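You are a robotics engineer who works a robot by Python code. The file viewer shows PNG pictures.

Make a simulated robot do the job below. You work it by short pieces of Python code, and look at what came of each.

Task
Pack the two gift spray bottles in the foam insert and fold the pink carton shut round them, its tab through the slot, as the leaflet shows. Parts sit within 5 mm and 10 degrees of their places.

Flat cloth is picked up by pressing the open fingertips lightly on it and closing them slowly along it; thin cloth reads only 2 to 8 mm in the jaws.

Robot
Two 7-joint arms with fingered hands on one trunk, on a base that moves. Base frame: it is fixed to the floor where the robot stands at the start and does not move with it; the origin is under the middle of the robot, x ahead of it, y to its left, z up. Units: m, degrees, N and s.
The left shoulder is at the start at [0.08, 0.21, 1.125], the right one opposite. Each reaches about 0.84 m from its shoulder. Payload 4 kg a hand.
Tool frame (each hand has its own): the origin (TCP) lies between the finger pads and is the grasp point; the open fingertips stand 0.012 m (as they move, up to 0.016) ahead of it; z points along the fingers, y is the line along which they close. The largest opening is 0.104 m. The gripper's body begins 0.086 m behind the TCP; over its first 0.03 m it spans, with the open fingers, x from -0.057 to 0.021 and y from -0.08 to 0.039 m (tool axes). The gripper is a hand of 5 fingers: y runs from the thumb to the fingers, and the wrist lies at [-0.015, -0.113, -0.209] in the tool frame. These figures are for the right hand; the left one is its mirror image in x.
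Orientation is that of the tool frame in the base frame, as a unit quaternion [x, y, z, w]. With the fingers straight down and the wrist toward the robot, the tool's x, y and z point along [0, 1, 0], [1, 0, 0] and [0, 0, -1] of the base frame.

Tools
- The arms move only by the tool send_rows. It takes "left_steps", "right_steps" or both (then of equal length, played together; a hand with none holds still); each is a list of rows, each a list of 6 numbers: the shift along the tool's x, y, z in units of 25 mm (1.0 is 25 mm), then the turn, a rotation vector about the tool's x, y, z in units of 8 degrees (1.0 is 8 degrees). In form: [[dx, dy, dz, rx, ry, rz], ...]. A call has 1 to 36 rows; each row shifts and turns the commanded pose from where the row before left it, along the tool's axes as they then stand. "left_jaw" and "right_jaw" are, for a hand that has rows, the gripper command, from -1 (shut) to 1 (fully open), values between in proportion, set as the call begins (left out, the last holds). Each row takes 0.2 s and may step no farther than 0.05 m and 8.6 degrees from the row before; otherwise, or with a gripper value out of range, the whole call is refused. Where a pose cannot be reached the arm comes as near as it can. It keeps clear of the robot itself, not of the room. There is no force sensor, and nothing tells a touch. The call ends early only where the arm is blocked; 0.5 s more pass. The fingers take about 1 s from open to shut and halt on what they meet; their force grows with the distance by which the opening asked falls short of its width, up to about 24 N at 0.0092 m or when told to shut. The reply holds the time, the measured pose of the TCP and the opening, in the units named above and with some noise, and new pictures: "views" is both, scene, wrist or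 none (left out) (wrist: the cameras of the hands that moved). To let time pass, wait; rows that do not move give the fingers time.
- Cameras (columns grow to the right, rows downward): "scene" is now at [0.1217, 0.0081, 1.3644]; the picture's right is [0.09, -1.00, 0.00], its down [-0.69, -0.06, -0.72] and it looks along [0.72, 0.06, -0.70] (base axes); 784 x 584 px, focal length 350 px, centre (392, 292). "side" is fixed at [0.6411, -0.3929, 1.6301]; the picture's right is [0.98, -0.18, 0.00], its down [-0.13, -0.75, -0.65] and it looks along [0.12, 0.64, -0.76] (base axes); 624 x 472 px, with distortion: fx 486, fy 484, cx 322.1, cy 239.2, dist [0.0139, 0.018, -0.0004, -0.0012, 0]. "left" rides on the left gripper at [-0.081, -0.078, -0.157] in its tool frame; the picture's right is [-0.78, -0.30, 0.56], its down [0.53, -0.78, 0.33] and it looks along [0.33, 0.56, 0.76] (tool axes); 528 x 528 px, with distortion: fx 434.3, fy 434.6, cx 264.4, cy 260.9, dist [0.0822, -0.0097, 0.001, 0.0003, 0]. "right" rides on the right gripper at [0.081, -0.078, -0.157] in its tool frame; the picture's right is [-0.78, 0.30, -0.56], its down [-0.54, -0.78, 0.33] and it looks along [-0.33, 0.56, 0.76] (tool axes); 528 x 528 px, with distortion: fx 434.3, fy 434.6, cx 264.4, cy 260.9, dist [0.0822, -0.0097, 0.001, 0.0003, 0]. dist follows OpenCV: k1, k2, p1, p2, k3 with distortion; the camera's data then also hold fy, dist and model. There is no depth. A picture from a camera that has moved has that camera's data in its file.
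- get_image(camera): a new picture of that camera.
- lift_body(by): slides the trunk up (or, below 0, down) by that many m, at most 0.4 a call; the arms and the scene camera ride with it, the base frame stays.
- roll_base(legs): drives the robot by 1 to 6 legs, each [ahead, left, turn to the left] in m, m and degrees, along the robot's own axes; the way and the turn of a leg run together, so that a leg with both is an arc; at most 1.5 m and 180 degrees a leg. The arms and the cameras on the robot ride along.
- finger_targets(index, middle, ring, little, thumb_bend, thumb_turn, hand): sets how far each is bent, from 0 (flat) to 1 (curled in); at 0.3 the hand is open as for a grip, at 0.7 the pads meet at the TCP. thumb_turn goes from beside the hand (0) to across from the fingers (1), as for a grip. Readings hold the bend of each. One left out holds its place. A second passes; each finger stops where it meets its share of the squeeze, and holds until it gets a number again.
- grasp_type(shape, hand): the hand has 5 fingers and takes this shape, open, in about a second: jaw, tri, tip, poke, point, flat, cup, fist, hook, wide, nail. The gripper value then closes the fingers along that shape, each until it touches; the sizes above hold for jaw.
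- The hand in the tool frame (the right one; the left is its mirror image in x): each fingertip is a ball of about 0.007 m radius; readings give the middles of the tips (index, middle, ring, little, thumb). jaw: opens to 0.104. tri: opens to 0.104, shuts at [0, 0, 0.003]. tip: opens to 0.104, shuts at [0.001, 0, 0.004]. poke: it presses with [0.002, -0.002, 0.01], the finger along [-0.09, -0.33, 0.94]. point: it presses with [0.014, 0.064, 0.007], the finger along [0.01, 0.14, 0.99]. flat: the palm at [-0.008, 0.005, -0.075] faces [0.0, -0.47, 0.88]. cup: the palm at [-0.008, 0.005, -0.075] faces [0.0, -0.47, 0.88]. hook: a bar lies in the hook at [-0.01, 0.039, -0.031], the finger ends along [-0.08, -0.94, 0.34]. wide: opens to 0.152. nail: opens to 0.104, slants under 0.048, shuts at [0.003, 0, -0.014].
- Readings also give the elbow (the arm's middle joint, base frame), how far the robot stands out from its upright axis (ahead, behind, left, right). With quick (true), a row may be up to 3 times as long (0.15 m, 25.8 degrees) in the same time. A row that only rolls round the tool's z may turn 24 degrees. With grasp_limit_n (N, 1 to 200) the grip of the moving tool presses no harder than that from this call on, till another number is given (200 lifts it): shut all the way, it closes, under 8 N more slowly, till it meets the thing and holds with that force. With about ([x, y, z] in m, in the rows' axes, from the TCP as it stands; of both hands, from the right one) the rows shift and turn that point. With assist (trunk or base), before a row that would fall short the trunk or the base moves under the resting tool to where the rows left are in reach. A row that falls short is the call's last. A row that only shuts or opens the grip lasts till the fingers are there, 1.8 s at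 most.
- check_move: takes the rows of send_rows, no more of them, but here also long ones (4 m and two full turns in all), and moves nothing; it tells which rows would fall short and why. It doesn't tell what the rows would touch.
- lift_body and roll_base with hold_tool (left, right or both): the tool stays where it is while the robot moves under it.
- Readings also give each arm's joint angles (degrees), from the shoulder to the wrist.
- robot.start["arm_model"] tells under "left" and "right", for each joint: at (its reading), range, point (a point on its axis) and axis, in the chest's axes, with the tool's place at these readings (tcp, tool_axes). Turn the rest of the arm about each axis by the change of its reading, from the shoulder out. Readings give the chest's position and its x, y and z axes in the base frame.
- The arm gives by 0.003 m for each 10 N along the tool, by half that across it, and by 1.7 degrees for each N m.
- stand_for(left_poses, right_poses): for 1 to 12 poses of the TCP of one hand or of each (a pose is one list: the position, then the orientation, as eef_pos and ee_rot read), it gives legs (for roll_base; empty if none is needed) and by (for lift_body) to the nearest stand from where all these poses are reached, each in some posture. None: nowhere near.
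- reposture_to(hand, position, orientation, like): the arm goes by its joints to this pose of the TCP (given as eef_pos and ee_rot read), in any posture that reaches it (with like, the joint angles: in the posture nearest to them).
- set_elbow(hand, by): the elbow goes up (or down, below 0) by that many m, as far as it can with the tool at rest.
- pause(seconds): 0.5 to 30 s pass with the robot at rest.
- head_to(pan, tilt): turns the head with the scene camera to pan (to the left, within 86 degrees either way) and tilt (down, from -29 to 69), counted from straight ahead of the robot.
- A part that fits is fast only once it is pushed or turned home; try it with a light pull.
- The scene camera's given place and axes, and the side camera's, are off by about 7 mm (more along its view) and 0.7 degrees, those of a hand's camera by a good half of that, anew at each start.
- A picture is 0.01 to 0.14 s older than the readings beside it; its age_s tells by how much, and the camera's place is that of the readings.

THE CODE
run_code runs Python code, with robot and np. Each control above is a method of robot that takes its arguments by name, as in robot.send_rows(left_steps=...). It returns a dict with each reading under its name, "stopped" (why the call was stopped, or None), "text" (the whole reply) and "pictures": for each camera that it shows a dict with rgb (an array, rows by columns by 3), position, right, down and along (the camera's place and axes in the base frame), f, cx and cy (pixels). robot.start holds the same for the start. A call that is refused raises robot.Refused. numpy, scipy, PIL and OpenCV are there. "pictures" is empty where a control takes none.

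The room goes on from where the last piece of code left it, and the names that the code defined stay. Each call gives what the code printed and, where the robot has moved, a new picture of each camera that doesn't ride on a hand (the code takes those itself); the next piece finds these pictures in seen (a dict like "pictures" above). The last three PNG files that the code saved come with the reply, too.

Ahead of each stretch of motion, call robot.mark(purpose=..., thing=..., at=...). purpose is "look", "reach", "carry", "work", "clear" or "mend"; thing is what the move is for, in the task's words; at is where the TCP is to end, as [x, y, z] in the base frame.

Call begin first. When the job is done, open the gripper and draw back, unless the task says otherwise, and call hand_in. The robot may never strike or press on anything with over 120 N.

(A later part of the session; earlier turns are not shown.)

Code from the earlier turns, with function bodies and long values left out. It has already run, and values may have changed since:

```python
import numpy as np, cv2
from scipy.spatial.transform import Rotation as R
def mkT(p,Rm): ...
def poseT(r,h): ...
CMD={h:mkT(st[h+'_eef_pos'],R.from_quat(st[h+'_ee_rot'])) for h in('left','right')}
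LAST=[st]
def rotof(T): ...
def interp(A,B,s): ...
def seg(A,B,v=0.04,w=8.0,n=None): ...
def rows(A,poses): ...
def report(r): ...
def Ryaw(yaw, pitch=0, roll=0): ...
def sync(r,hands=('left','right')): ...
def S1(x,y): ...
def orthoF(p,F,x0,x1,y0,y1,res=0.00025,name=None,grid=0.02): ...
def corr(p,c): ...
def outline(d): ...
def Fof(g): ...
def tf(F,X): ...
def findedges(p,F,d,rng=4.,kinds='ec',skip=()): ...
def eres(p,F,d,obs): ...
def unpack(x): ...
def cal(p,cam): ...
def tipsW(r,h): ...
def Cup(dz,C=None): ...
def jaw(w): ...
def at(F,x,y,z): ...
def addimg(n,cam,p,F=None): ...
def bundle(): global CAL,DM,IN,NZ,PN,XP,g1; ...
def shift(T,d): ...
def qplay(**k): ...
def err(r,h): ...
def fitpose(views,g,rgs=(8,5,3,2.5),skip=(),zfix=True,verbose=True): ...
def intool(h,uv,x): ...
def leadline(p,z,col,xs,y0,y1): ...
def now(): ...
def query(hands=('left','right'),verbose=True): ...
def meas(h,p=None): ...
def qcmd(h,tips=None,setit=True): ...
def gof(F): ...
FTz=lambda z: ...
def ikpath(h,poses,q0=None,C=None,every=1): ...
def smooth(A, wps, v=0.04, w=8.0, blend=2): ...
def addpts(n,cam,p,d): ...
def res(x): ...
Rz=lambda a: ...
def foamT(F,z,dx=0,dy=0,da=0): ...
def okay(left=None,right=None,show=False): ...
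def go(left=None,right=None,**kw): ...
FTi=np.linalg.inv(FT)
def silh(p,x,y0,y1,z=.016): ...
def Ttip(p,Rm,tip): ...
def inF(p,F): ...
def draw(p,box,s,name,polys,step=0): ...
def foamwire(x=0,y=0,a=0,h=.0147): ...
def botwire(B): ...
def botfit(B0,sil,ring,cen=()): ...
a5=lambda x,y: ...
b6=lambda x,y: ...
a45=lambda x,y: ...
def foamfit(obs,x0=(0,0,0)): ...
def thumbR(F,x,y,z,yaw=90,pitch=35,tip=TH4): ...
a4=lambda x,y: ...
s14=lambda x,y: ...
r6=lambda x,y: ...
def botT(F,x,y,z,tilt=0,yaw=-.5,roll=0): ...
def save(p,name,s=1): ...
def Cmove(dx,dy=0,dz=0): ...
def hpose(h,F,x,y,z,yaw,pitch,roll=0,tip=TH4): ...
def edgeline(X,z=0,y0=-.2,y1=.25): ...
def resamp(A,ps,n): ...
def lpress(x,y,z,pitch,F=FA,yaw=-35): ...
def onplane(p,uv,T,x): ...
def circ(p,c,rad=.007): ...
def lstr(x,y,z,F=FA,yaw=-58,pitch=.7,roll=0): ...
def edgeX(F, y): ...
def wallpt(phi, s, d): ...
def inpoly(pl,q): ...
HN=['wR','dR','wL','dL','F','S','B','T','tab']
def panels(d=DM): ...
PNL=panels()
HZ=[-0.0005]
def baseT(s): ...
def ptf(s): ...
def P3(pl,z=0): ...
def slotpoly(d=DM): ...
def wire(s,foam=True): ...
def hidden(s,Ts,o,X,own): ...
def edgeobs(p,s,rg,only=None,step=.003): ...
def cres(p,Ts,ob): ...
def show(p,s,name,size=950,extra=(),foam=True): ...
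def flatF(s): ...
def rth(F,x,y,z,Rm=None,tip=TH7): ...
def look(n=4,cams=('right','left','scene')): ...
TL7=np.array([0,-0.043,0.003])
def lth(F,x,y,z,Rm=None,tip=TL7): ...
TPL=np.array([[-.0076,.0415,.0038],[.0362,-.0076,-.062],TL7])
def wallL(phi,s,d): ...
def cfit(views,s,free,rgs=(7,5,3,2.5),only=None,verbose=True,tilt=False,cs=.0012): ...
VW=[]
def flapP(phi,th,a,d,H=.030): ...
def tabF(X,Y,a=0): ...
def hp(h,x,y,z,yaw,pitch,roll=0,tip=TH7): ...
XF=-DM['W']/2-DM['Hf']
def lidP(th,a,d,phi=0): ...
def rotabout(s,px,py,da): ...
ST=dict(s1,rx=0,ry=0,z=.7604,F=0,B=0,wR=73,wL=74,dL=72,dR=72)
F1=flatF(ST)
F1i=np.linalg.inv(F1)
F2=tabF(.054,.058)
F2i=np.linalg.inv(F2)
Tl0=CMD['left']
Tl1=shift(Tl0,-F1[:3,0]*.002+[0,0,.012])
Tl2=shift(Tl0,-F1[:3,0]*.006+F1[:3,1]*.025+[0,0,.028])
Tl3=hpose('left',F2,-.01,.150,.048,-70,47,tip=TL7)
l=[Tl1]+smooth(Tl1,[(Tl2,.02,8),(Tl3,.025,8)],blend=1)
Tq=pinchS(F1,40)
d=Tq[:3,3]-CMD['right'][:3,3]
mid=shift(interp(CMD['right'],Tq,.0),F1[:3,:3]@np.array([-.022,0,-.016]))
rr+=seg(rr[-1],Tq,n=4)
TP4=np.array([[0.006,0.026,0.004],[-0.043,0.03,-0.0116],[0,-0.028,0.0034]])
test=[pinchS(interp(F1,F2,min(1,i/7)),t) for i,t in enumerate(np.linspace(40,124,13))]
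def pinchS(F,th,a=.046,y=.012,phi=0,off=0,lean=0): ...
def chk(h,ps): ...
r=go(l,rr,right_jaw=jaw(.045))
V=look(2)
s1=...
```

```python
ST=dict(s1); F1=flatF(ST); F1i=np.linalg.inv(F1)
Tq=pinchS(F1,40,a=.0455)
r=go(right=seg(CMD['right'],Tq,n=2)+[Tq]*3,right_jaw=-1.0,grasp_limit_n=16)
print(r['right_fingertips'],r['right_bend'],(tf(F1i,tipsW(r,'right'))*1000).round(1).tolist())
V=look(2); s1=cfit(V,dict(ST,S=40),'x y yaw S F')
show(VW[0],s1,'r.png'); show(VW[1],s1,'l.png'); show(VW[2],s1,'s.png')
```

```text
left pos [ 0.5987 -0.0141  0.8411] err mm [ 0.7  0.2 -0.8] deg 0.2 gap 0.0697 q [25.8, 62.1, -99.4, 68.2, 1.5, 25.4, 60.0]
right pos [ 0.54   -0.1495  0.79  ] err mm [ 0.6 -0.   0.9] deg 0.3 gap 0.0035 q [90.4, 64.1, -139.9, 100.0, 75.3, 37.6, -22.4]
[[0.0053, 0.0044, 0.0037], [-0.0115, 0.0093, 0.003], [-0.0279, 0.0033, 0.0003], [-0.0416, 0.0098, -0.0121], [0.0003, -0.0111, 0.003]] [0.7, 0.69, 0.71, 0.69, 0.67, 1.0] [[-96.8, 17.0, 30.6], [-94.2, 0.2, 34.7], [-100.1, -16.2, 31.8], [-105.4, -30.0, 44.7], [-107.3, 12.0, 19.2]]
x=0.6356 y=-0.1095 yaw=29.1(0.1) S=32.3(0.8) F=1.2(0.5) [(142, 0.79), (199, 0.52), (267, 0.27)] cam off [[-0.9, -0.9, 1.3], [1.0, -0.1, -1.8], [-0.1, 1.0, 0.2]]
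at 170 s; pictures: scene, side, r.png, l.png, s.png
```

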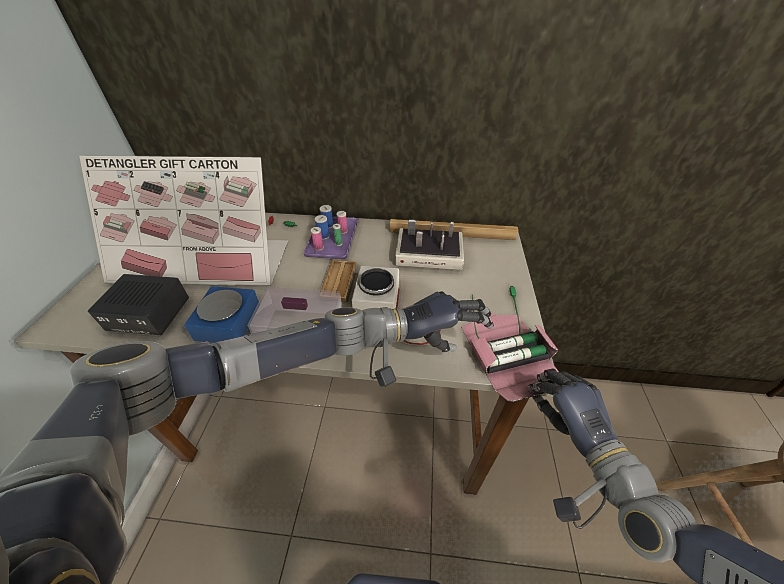

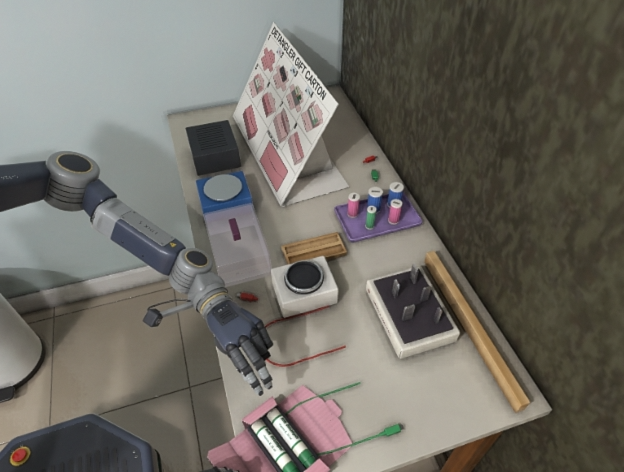

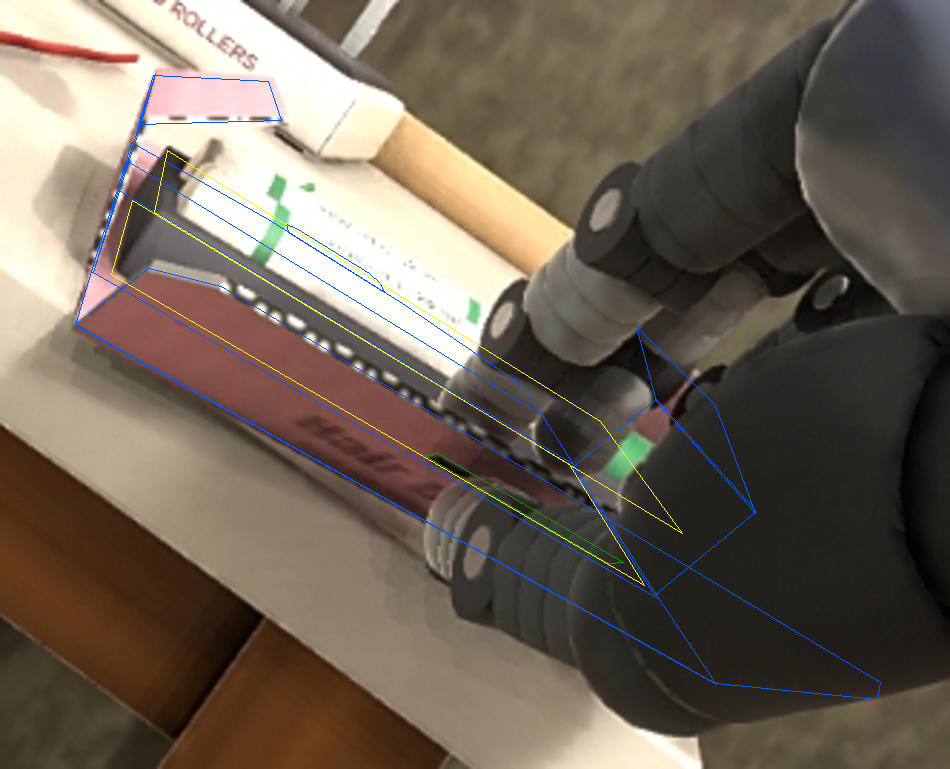

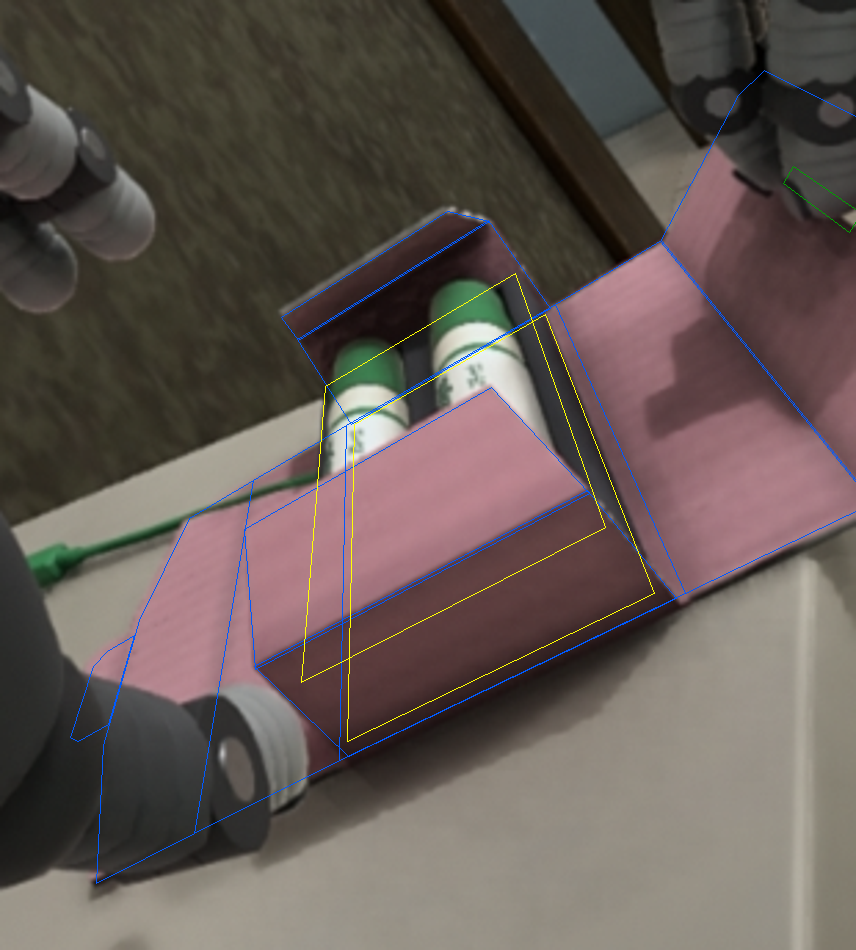

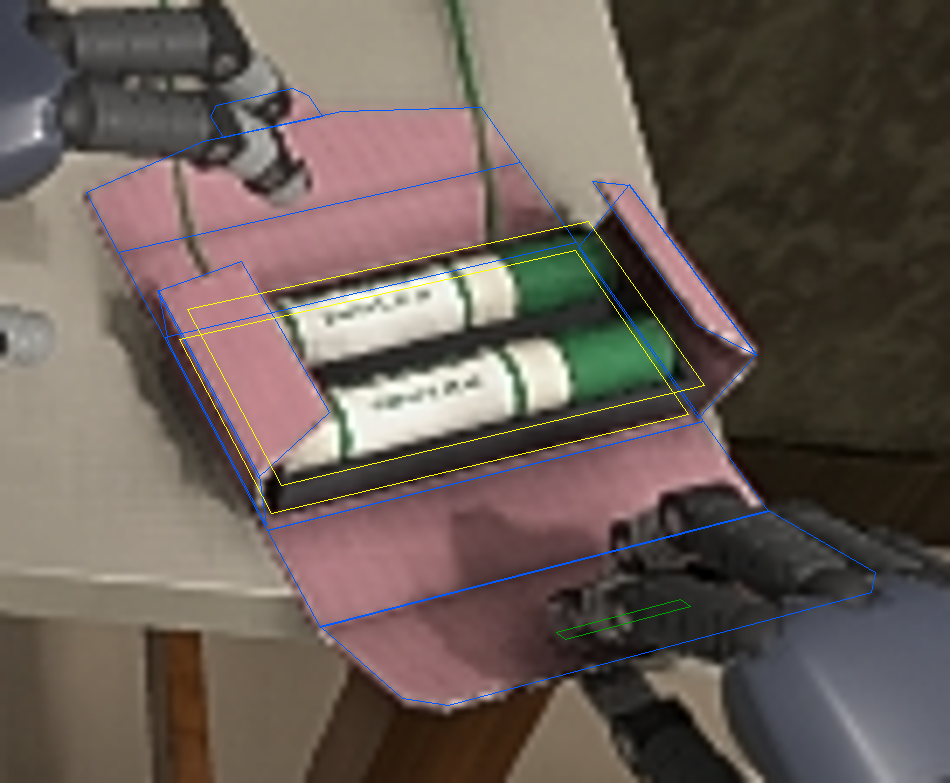

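```python
ST=dict(s1,F=0,S=33.5); F1=flatF(ST); F1i=np.linalg.inv(F1)
G0=F1i@CMD['right']
def aboutY(x,z,a):
    Rm=R.from_euler('y',a,degrees=True); o=np.array([x,0,z]); return mkT(o-Rm.apply(o),Rm)
def grip(F,da,G=None): return F@aboutY(XF,-.0005,da)@(G0 if G is None else G)
Fx=flatF(rotabout(ST,XF,.012,4))
ps=[grip(interp(F1,Fx,min(1,(i+1)/4)),a) for i,a in enumerate(np.linspace(4,62,15))]
ps+=[grip(interp(Fx,F2,s_),62+6*s_) for s_ in np.linspace(0,1,10)[1:]]
print(chk('right',ps+[grip(F2,a) for a in(76,84,90)]),ikpath('right',ps)[:2])
robot.mark(purpose='work',thing='fold the slot lid and square the carton',at=[float(x) for x in ps[-1][:3,3]])
r=go(right=ps)
print(r['t'],r['right_fingertips'],r['right_bend'],(tf(F2i,tipsW(r,'right'))*1000).round(1).tolist())
V=look(2); g=gof(F2); s1=cfit(V,dict(ST,x=g[0],y=g[1],yaw=np.degrees(g[3]),S=98),'x y yaw S F',rgs=(14,10,7,5,3,2.5)); print((FTi@flatF(s1))[:2,3])
show(VW[0],s1,'r.png'); show(VW[1],s1,'l.png'); show(VW[2],s1,'s.png')
```

```text
every row is in reach (array([  37.,  110., -132.,   94.,   92.,  -37.,   57.]), array([1.9, 2.1]))
left pos [ 0.5979 -0.0129  0.8417] err mm [-0.1  1.4 -0.2] deg 0.2 gap 0.0697 q [25.8, 61.8, -99.3, 68.0, 1.4, 25.5, 59.7]
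right pos [ 0.5618 -0.1327  0.8041] err mm [1.2 0.5 0.1] deg 0.5 gap 0.0001 q [51.9, 59.6, -80.0, 94.7, 48.0, -85.6, 38.0]
175.4 [[0.0017, 0.0018, 0.0044], [-0.0115, 0.0029, 0.0031], [-0.0267, 0.001, -0.0002], [-0.0434, 0.0027, -0.0124], [-0.003, -0.0106, 0.0033]] [0.7, 0.71, 0.71, 0.72, 0.69, 1.0] [[-52.3, 13.9, 39.0], [-50.9, 0.7, 39.8], [-51.8, -14.6, 43.5], [-46.5, -31.3, 54.5], [-63.8, 9.2, 43.7]]
x=0.6238 y=-0.1382 yaw=6.5(0.0) S=92.4(0.4) F=-1.3(0.3) [(172, 0.53), (240, 0.45), (248, 0.24)] cam off [[-0.2, 0.2, -1.4], [0.6, -1.2, -3.3], [-0.5, 1.0, -1.1]]
[0.062  0.0563]
at 175 s; pictures: scene, side, r.png, l.png, s.png
```

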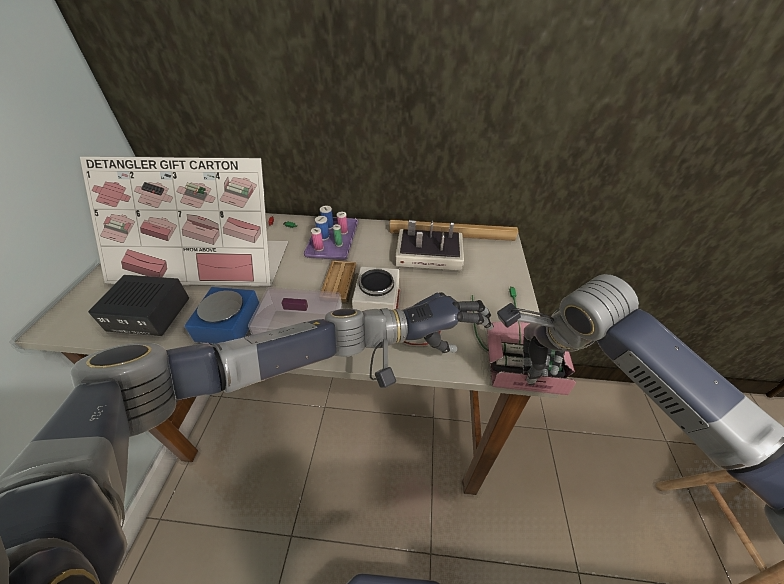

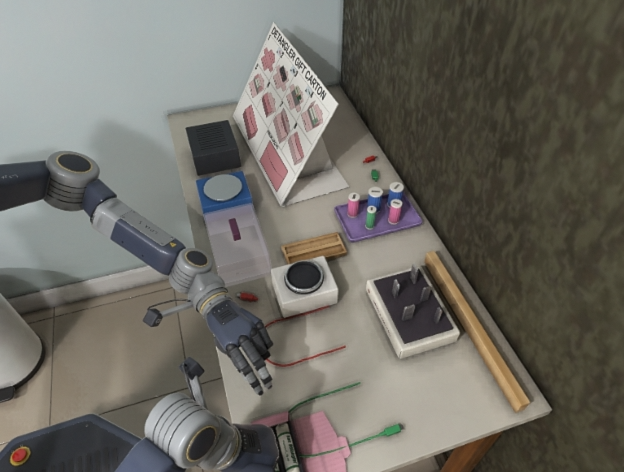

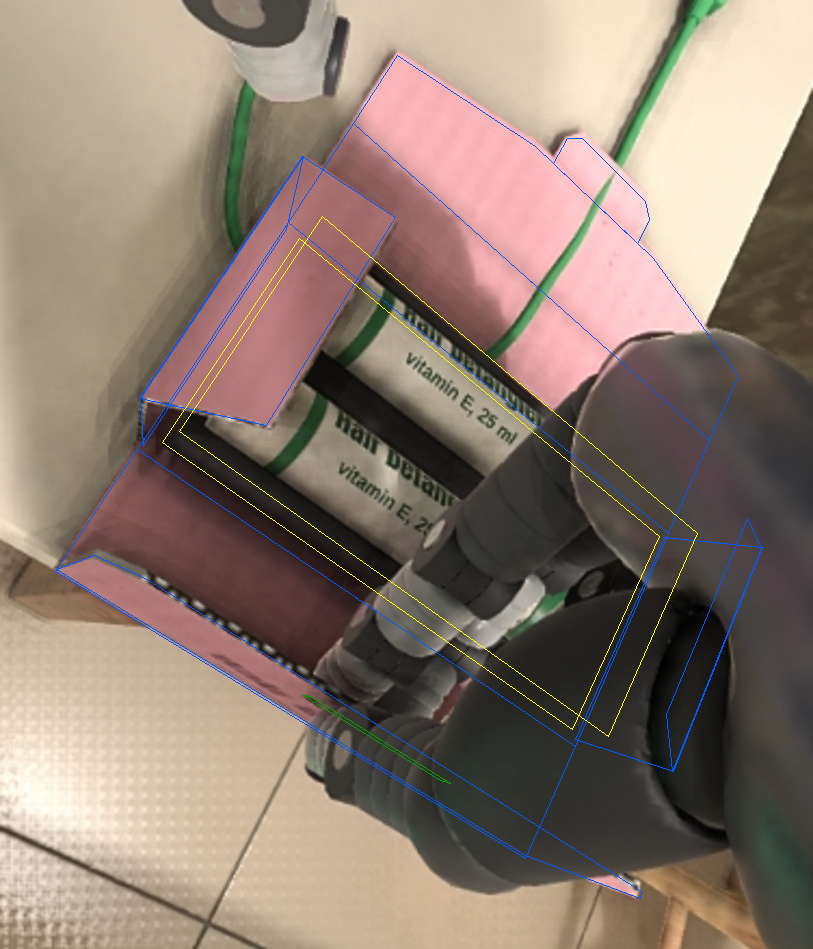

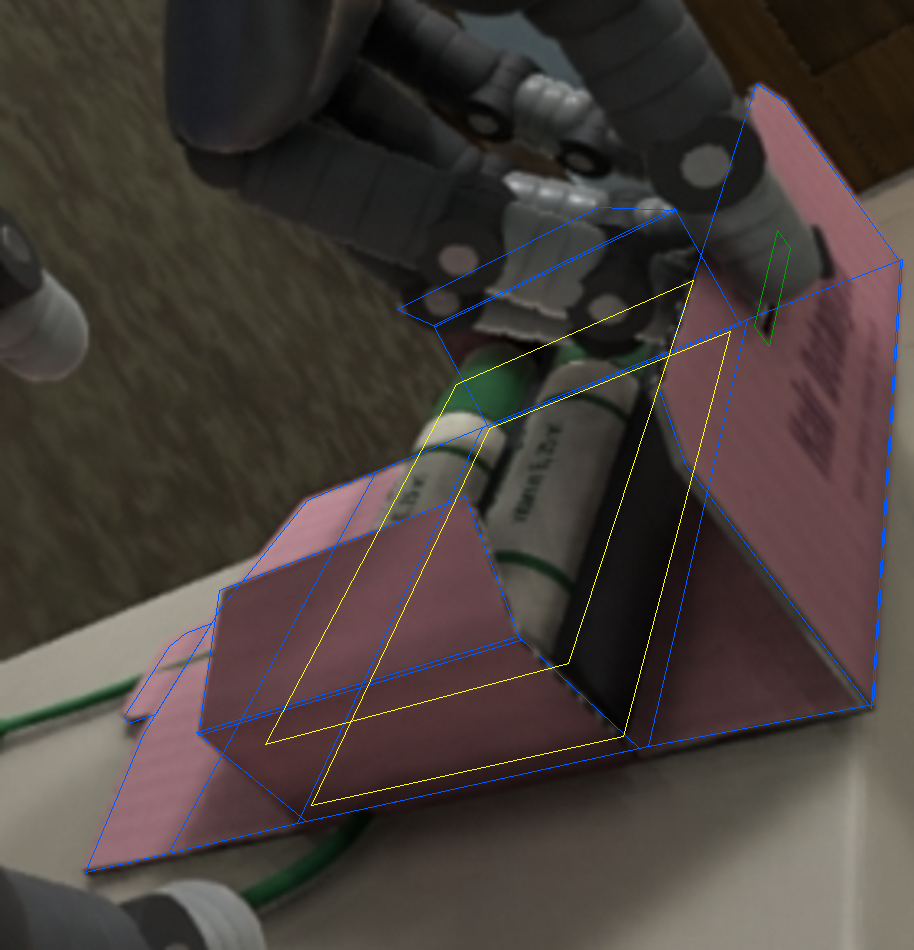

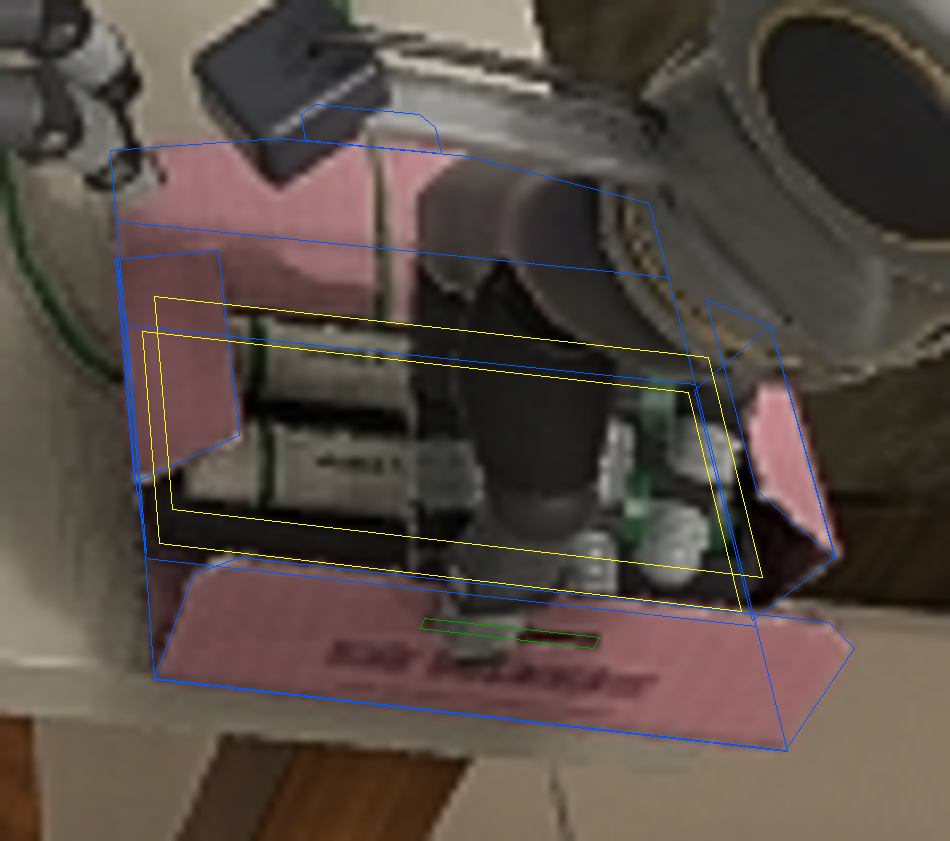

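```python
ST=dict(s1,F=0); F1=flatF(ST); F1i=np.linalg.inv(F1)
tw=tf(F1i,tipsW(r,'right')); pc=(tw[:2].mean(0)+tw[4])/2; print(pc*1000)
PT=tf(np.linalg.inv(poseT(r,'right'))@F1,pc)[0]; print('pinch point in tool',PT*1000)
pc=tf(F1i@CMD['right'],PT)[0]
R00=rotof(CMD['right'])
def ppose(dth,dp,dx=0):
    p=tf(aboutY(XF,-.0005,dth),pc)[0]+[dx,0,0]
    return Ttip(at(F1,*p),R.from_rotvec(F1[:3,1]*np.radians(dp))*R00,PT)
ps=[ppose(28*s_,15*s_) for s_ in np.linspace(0,1,12)[1:]]
r=go(right=ps); print(r['t'],(tf(F1i,tipsW(r,'right'))*1000).round(1).tolist())
V=look(2); s1=cfit(V,dict(ST,S=114),'x y yaw S F',rgs=(14,10,7,5,3,2.5)); print((FTi@flatF(s1))[:2,3])
show(VW[0],s1,'r.png'); show(VW[1],s1,'l.png'); show(VW[2],s1,'s.png')
```

```text
[-65.9494   8.347   41.5733]
pinch point in tool [-3.95  -4.125  3.525]
left pos [ 0.598  -0.0129  0.8416] err mm [ 0.   1.4 -0.3] deg 0.2 gap 0.0697 q [25.8, 61.8, -99.4, 68.1, 1.4, 25.5, 59.7]
right pos [ 0.5807 -0.1307  0.799 ] err mm [0.1 0.3 1.4] deg 0.4 gap 0.0001 q [39.4, 64.9, -74.5, 73.2, 59.5, -92.4, 30.3]
177.9 [[-40.9, 20.5, 33.6], [-41.1, 0.8, 34.3], [-39.1, -14.8, 38.6], [-32.3, -31.0, 47.2], [-51.4, 12.8, 40.6]]
x=0.6271 y=-0.1362 yaw=5.0(0.0) S=116.7(0.3) F=-2.3(0.3) [(197, 0.61), (267, 0.41), (288, 0.25)] cam off [[-0.3, 0.8, -1.8], [0.9, -2.3, -4.3], [-0.7, 1.4, -1.1]]
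[0.0655 0.0577]
at 178 s; pictures: scene, side, r.png, l.png, s.png
```

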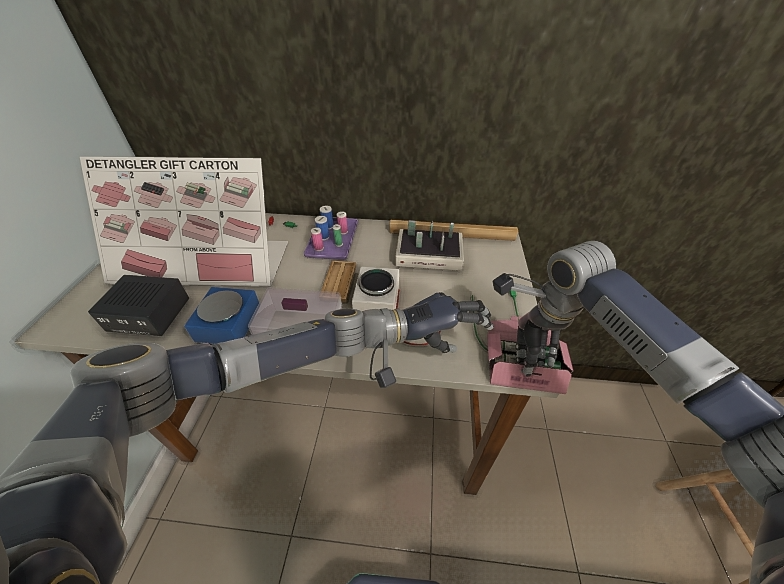

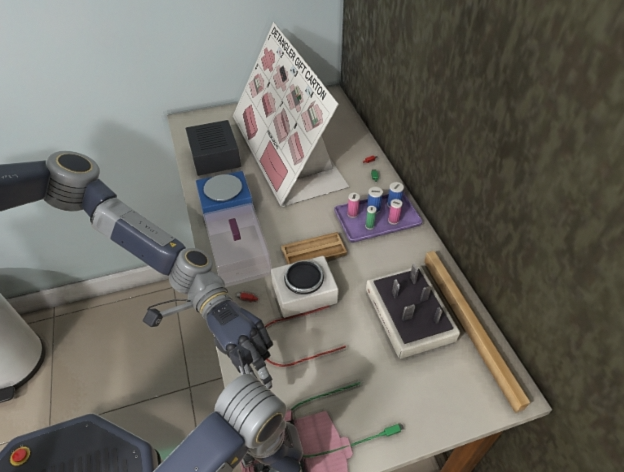

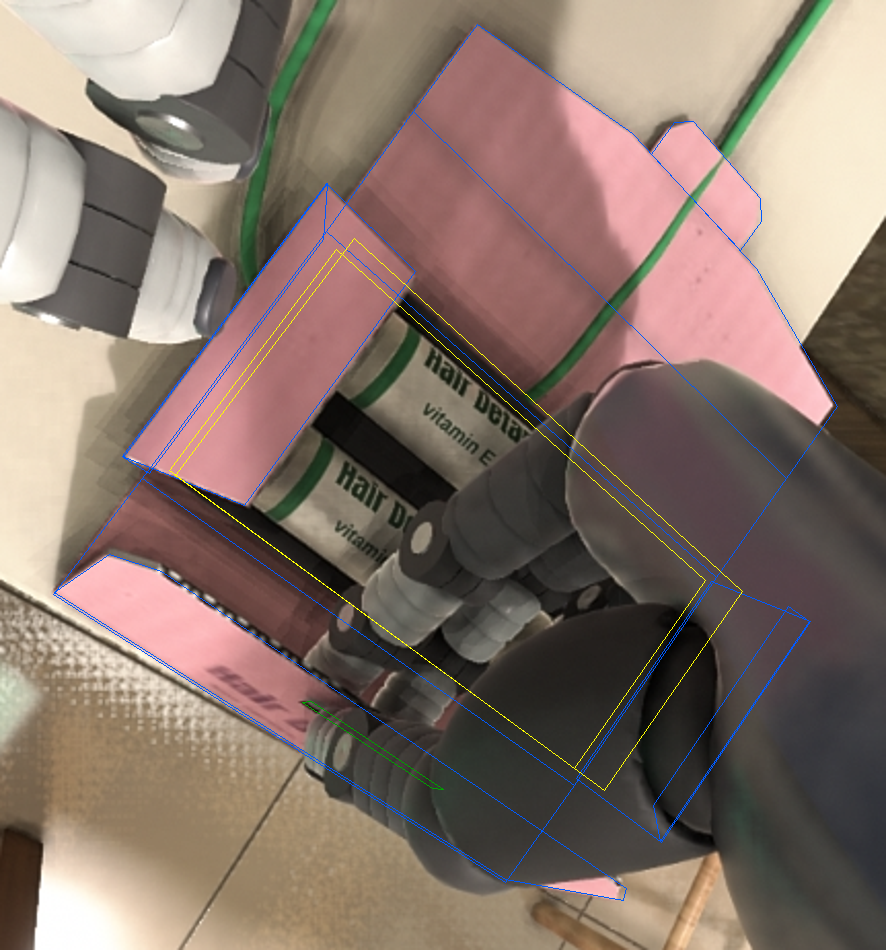

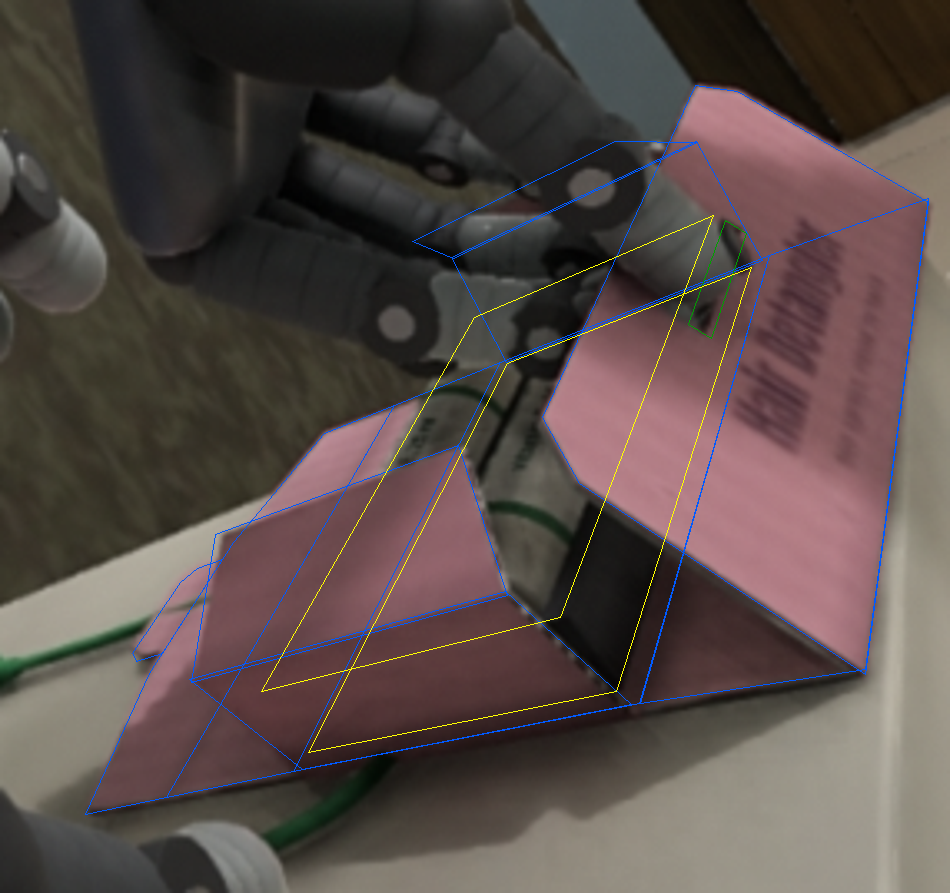

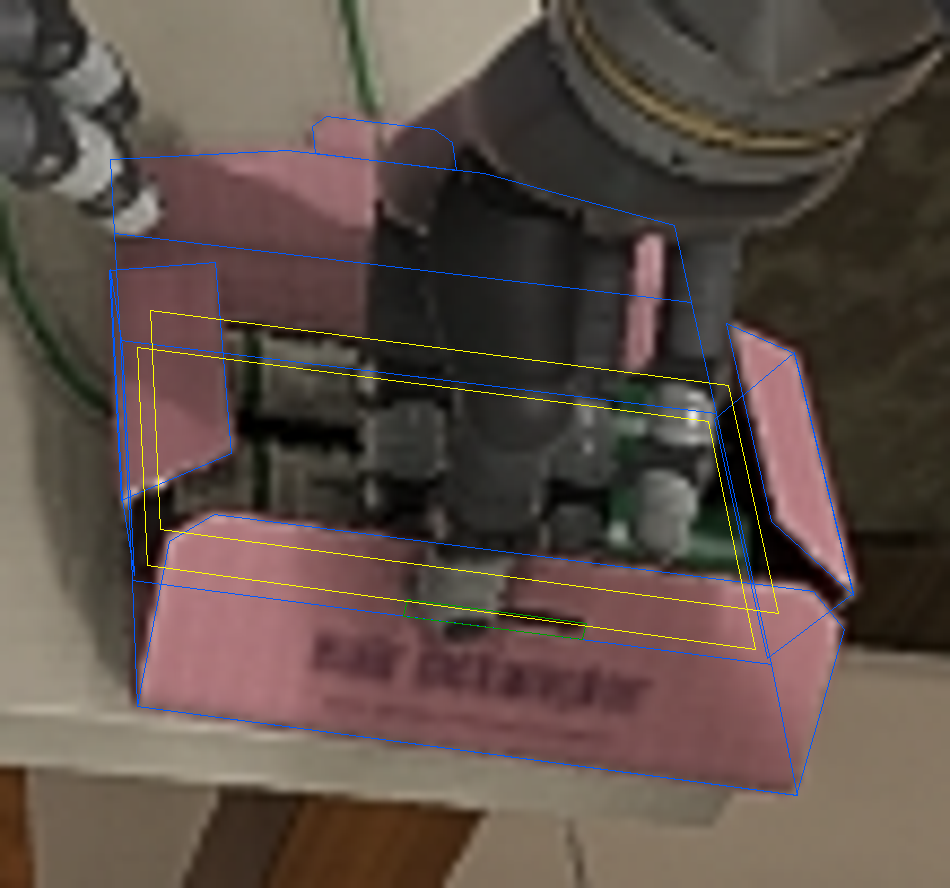

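```python
import inspect
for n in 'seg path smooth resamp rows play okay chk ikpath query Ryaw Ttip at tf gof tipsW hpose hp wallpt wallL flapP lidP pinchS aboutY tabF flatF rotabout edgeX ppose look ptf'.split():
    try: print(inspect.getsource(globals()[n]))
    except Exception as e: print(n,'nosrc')
V=look(4)
for c in V: save(V[c],f'{c}.png',1.6 if c!='scene' else 1.5) if isinstance(V,dict) else None
print(type(V))
```

```text
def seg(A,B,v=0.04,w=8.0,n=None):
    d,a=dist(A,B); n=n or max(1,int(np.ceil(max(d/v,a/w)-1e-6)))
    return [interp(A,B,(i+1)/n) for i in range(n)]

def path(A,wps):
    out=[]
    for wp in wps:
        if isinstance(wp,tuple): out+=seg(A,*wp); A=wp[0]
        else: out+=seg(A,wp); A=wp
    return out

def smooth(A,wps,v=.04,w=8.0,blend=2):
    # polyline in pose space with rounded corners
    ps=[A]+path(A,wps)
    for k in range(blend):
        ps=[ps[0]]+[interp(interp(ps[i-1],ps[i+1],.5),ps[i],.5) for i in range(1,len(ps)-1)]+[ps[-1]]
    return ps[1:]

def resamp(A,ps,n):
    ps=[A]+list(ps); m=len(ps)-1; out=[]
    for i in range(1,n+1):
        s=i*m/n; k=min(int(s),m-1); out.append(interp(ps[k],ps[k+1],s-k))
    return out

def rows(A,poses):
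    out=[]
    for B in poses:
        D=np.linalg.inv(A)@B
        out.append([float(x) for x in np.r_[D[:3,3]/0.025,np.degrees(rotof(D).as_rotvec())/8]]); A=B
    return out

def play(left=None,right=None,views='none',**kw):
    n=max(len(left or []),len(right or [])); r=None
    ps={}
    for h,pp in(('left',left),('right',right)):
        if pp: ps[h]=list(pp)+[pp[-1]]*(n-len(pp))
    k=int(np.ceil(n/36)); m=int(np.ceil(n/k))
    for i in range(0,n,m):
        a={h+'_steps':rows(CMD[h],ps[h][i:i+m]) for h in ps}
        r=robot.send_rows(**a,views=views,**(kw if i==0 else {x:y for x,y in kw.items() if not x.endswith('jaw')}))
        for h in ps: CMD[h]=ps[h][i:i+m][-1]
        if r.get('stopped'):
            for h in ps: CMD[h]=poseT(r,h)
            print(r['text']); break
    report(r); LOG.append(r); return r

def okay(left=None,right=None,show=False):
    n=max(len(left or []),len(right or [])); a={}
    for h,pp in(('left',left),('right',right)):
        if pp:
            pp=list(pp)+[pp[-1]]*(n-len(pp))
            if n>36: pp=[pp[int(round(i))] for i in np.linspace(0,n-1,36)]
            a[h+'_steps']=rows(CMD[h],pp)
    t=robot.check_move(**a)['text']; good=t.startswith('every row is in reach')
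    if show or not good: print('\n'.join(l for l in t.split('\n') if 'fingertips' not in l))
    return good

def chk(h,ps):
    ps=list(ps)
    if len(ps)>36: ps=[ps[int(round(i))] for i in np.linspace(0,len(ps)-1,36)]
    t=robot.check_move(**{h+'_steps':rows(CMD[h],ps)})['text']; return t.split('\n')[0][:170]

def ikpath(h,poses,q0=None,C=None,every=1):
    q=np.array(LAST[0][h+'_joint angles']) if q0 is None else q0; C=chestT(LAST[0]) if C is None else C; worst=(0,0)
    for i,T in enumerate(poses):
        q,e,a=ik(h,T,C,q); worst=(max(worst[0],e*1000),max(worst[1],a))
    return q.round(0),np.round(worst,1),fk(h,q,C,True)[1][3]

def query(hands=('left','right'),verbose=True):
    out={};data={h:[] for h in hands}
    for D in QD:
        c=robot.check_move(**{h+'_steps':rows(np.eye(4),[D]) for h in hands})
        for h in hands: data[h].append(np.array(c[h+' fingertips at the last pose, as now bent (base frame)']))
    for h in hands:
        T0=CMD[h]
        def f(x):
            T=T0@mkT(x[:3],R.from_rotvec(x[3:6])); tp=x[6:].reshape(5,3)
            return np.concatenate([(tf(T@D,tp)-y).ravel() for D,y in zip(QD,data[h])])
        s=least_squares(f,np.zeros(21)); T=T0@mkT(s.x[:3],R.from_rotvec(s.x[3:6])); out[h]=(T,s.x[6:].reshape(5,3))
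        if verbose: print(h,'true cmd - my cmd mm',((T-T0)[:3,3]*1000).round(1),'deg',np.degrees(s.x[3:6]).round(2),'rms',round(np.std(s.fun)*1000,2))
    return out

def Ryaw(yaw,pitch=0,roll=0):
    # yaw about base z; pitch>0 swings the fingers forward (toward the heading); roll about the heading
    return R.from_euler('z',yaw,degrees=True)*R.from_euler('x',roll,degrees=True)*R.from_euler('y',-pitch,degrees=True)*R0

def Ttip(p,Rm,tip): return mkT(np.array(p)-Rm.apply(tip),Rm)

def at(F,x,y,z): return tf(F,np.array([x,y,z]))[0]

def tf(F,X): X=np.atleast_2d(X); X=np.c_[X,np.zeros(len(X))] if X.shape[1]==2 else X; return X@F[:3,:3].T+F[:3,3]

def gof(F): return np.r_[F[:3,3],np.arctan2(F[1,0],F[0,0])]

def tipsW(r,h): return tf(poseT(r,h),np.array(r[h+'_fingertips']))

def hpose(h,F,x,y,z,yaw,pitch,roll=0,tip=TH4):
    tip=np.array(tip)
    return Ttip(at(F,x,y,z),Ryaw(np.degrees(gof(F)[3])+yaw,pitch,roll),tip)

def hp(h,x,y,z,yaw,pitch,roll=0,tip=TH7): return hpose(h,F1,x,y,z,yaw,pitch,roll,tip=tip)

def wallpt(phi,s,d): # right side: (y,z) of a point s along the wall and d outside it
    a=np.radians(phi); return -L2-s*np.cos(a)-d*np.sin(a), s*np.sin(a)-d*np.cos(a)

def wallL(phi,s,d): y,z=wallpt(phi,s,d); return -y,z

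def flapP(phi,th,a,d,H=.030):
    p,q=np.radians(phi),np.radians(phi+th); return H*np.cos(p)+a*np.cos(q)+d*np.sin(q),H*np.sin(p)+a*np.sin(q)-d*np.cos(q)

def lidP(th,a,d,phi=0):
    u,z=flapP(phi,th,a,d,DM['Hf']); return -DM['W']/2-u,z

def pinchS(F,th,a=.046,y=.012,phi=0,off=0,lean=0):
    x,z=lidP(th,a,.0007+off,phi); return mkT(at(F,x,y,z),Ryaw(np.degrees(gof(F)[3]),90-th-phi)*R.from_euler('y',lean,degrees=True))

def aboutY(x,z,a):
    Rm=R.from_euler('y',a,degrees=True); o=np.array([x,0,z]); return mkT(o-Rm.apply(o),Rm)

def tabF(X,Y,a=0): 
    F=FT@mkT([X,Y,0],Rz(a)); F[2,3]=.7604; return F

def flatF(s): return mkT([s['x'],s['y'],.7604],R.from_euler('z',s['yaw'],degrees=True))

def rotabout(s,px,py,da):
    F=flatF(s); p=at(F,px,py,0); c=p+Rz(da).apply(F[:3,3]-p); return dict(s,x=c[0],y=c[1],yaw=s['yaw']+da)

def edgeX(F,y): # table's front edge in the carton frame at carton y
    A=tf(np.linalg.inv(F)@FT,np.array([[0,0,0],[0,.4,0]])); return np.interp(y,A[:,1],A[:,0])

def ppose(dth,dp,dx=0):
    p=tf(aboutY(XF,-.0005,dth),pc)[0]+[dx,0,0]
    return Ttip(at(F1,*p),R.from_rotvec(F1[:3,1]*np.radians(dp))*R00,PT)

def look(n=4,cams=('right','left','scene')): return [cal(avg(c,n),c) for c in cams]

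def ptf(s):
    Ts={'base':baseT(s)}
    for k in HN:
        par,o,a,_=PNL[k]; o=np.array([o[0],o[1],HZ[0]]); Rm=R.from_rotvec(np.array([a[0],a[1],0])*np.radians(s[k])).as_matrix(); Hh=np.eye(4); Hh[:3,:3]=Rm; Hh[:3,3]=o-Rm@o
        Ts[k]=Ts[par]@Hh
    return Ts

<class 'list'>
at 178 s; pictures: none, as the robot has not moved
```

```python
print(PNL, HN, HZ)
show(V[0],s1,'a.png'); show(V[1],s1,'b.png'); show(V[2],s1,'c.png')
```

```text
{'base': (None, None, None, [(np.float64(-0.03519493788618215), np.float64(-0.07127795456012645)), (np.float64(0.03519493788618215), np.float64(-0.07127795456012645)), (np.float64(0.03519493788618215), np.float64(0.07127795456012645)), (np.float64(-0.03519493788618215), np.float64(0.07127795456012645))]), 'wR': ('base', (0, np.float64(-0.07127795456012645)), (-1, 0), [(np.float64(-0.03346444520577651), np.float64(-0.07127795456012645)), (np.float64(-0.03346444520577651), np.float64(-0.10125799953604693)), (np.float64(0.03346444520577651), np.float64(-0.10125799953604693)), (np.float64(0.03346444520577651), np.float64(-0.07127795456012645))]), 'dR': ('wR', (0, np.float64(-0.10125799953604693)), (-1, 0), [(np.float64(-0.03346444520577651), np.float64(-0.10125799953604693)), (np.float64(-0.02752117518300341), np.float64(-0.1272712793631191)), (np.float64(0.02752117518300341), np.float64(-0.1272712793631191)), (np.float64(0.03346444520577651), np.float64(-0.10125799953604693))]), 'wL': ('base', (0, np.float64(0.07127795456012645)), (1, 0), [(np.float64(0.03346444520577651), np.float64(0.07127795456012645)), (np.float64(0.03346444520577651), np.float64(0.10125799953604693)), (np.float64(-0.03346444520577651), np.float64(0.10125799953604693)), (np.float64(-0.03346444520577651), np.float64(0.07127795456012645))]), 'dL': ('wL', (0, np.float64(0.10125799953604693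)), (1, 0), [(np.float64(0.03346444520577651), np.float64(0.10125799953604693)), (np.float64(0.02752117518300341), np.float64(0.1272712793631191)), (np.float64(-0.02752117518300341), np.float64(0.1272712793631191)), (np.float64(-0.03346444520577651), np.float64(0.10125799953604693))]), 'F': ('base', (np.float64(-0.03519493788618215), 0), (0, 1), [(np.float64(-0.03519493788618215), np.float64(0.07127795456012645)), (np.float64(-0.06763679657933727), np.float64(0.07127795456012645)), (np.float64(-0.06763679657933727), np.float64(-0.07127795456012645)), (np.float64(-0.03519493788618215), np.float64(-0.07127795456012645))]), 'S': ('F', (np.float64(-0.06763679657933727), 0), (0, 1), [(np.float64(-0.06763679657933727), np.float64(0.07127795456012645)), (np.float64(-0.11049518258468158), np.float64(0.07127795456012645)), (np.float64(-0.11876875037898618), np.float64(0.06300438676582185)), (np.float64(-0.11876875037898618), np.float64(-0.06300438676582185)), (np.float64(-0.11049518258468158), np.float64(-0.07127795456012645)), (np.float64(-0.06763679657933727), np.float64(-0.07127795456012645))]), 'B': ('base', (np.float64(0.03519493788618215), 0), (0, -1), [(np.float64(0.03519493788618215), np.float64(-0.07127795456012645)), (np.float64(0.06974853105083678), np.float64(-0.07127795456012645)), (np.float64(0.06974853105083678), np.float64(0.07127795456012645)), (np.float64(0.03519493788618215), np.float64(0.07127795456012645))]), 'T': ('B', (np.float64(0.06974853105083678), 0), (0, -1), [(np.float64(0.06974853105083678), np.float64(-0.07127795456012645)), (np.float64(0.09492049757059627), np.float64(-0.07127795456012645)), (np.float64(0.10529778530943334), np.float64(-0.025204662547691745)), (np.float64(0.10529778530943334), np.float64(0.025204662547691745)), (np.float64(0.09492049757059627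), np.float64(0.07127795456012645)), (np.float64(0.06974853105083678), np.float64(0.07127795456012645))]), 'tab': ('T', (np.float64(0.10529778530943334), 0), (0, -1), [(np.float64(0.10529778530943334), np.float64(-0.018037474813561005)), (np.float64(0.11502163978227188), np.float64(-0.018037474813561005)), (np.float64(0.11902163978227188), np.float64(-0.014037474813561004)), (np.float64(0.11902163978227188), np.float64(0.014037474813561004)), (np.float64(0.11502163978227188), np.float64(0.018037474813561005)), (np.float64(0.10529778530943334), np.float64(0.018037474813561005))])} ['wR', 'dR', 'wL', 'dL', 'F', 'S', 'B', 'T', 'tab'] [-0.0005]
at 178 s; pictures: a.png, b.png, c.png
```

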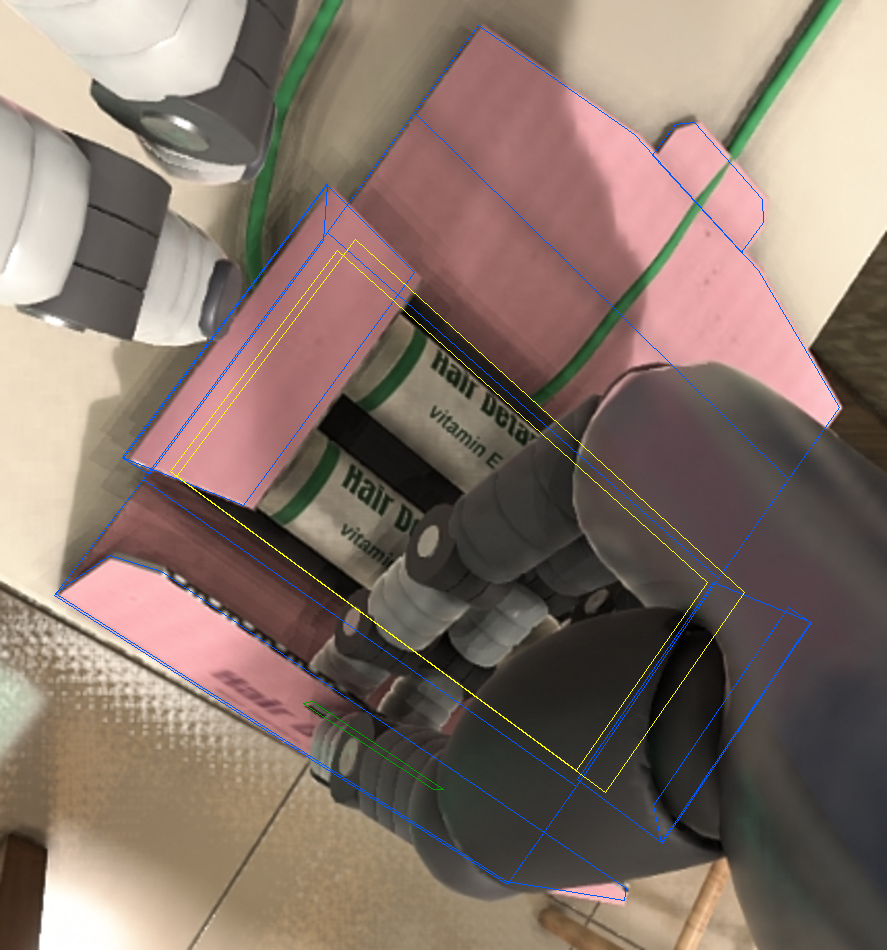

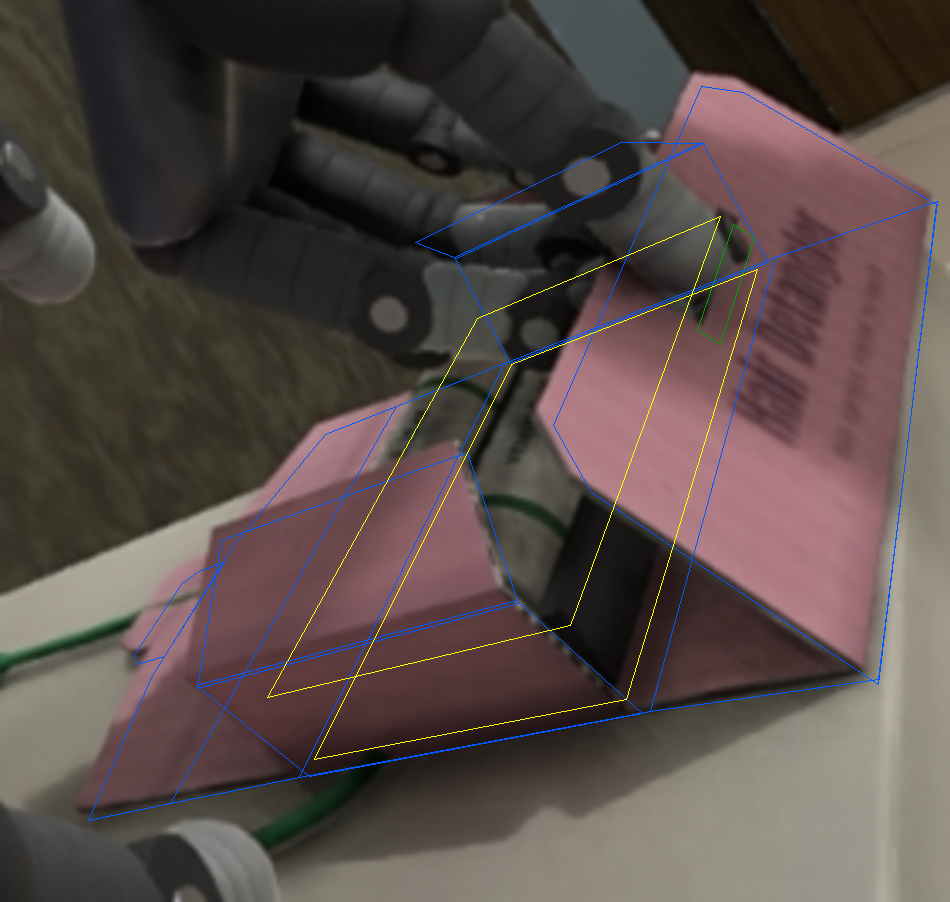

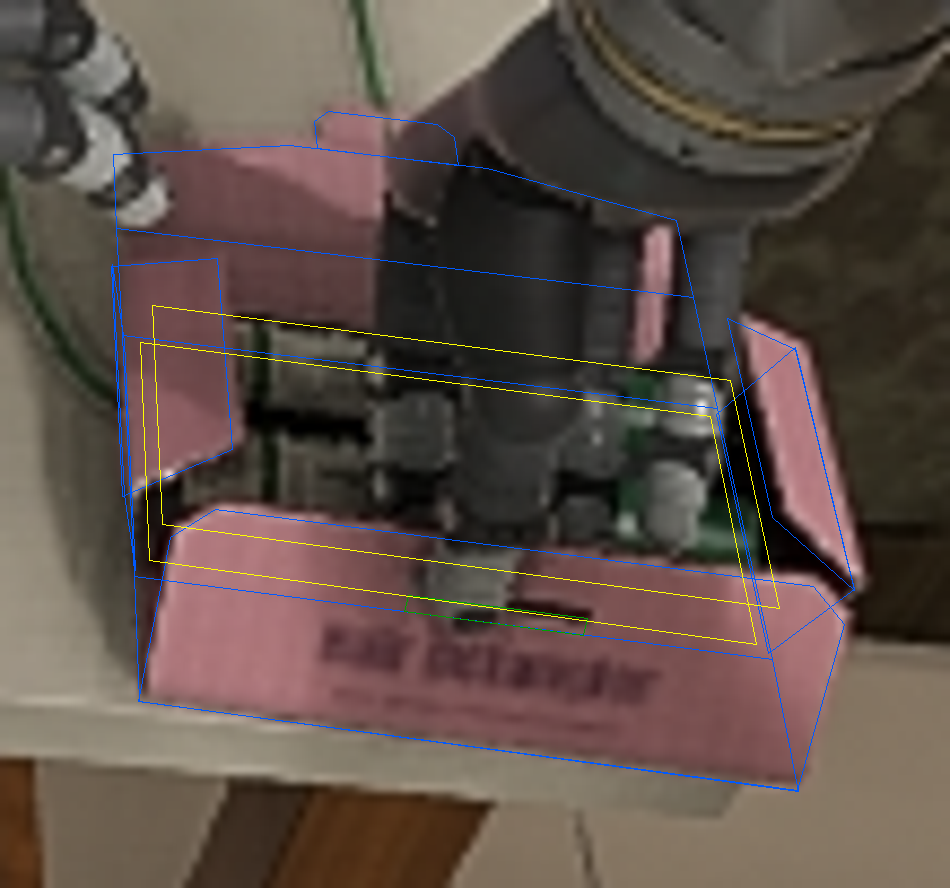

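```python
s2=cfit(V,s1,'x y yaw F S wL dL wR dR')
show(VW[0],s2,'a.png'); show(VW[1],s2,'b.png'); show(VW[2],s2,'c.png')
print(tf(FTi,[[s2['x'],s2['y'],.7604]]), LAST[0]['right_fingertips'], tf(np.linalg.inv(flatF(s2)),tipsW(LAST[0],'right')))
print(pc,PT,R00.as_matrix())
```

```text
x=0.6270 y=-0.1358 yaw=4.9(0.0) F=-2.1(0.3) S=116.5(0.3) wL=75.2(0.2) dL=75.1(0.6) wR=71.0(1.3) dR=78.0(1.8) [(197, 0.36), (267, 0.38), (279, 0.24)] cam off [[-0.3, 0.8, -1.8], [1.0, -2.1, -4.3], [-0.7, 1.2, -1.2]]
[[0.0655 0.0582 0.001 ]] [[0.0082, 0.0038, 0.0036], [-0.0115, 0.0029, 0.0031], [-0.0271, 0.0019, -0.0015], [-0.0434, 0.0027, -0.0124], [0.0007, -0.0089, 0.0034]] [[-0.0448  0.0174  0.0336]
 [-0.0445 -0.0024  0.0343]
 [-0.0421 -0.0179  0.0386]
 [-0.0348 -0.034   0.0472]
 [-0.0551  0.0093  0.0406]]
[-0.0672  0.0079  0.0416] [-0.004  -0.0041  0.0035] [[-0.1366  0.9422 -0.3061]
 [ 0.9906  0.1298 -0.0423]
 [-0.0001 -0.309  -0.9511]]
at 178 s; pictures: a.png, b.png, c.png
```

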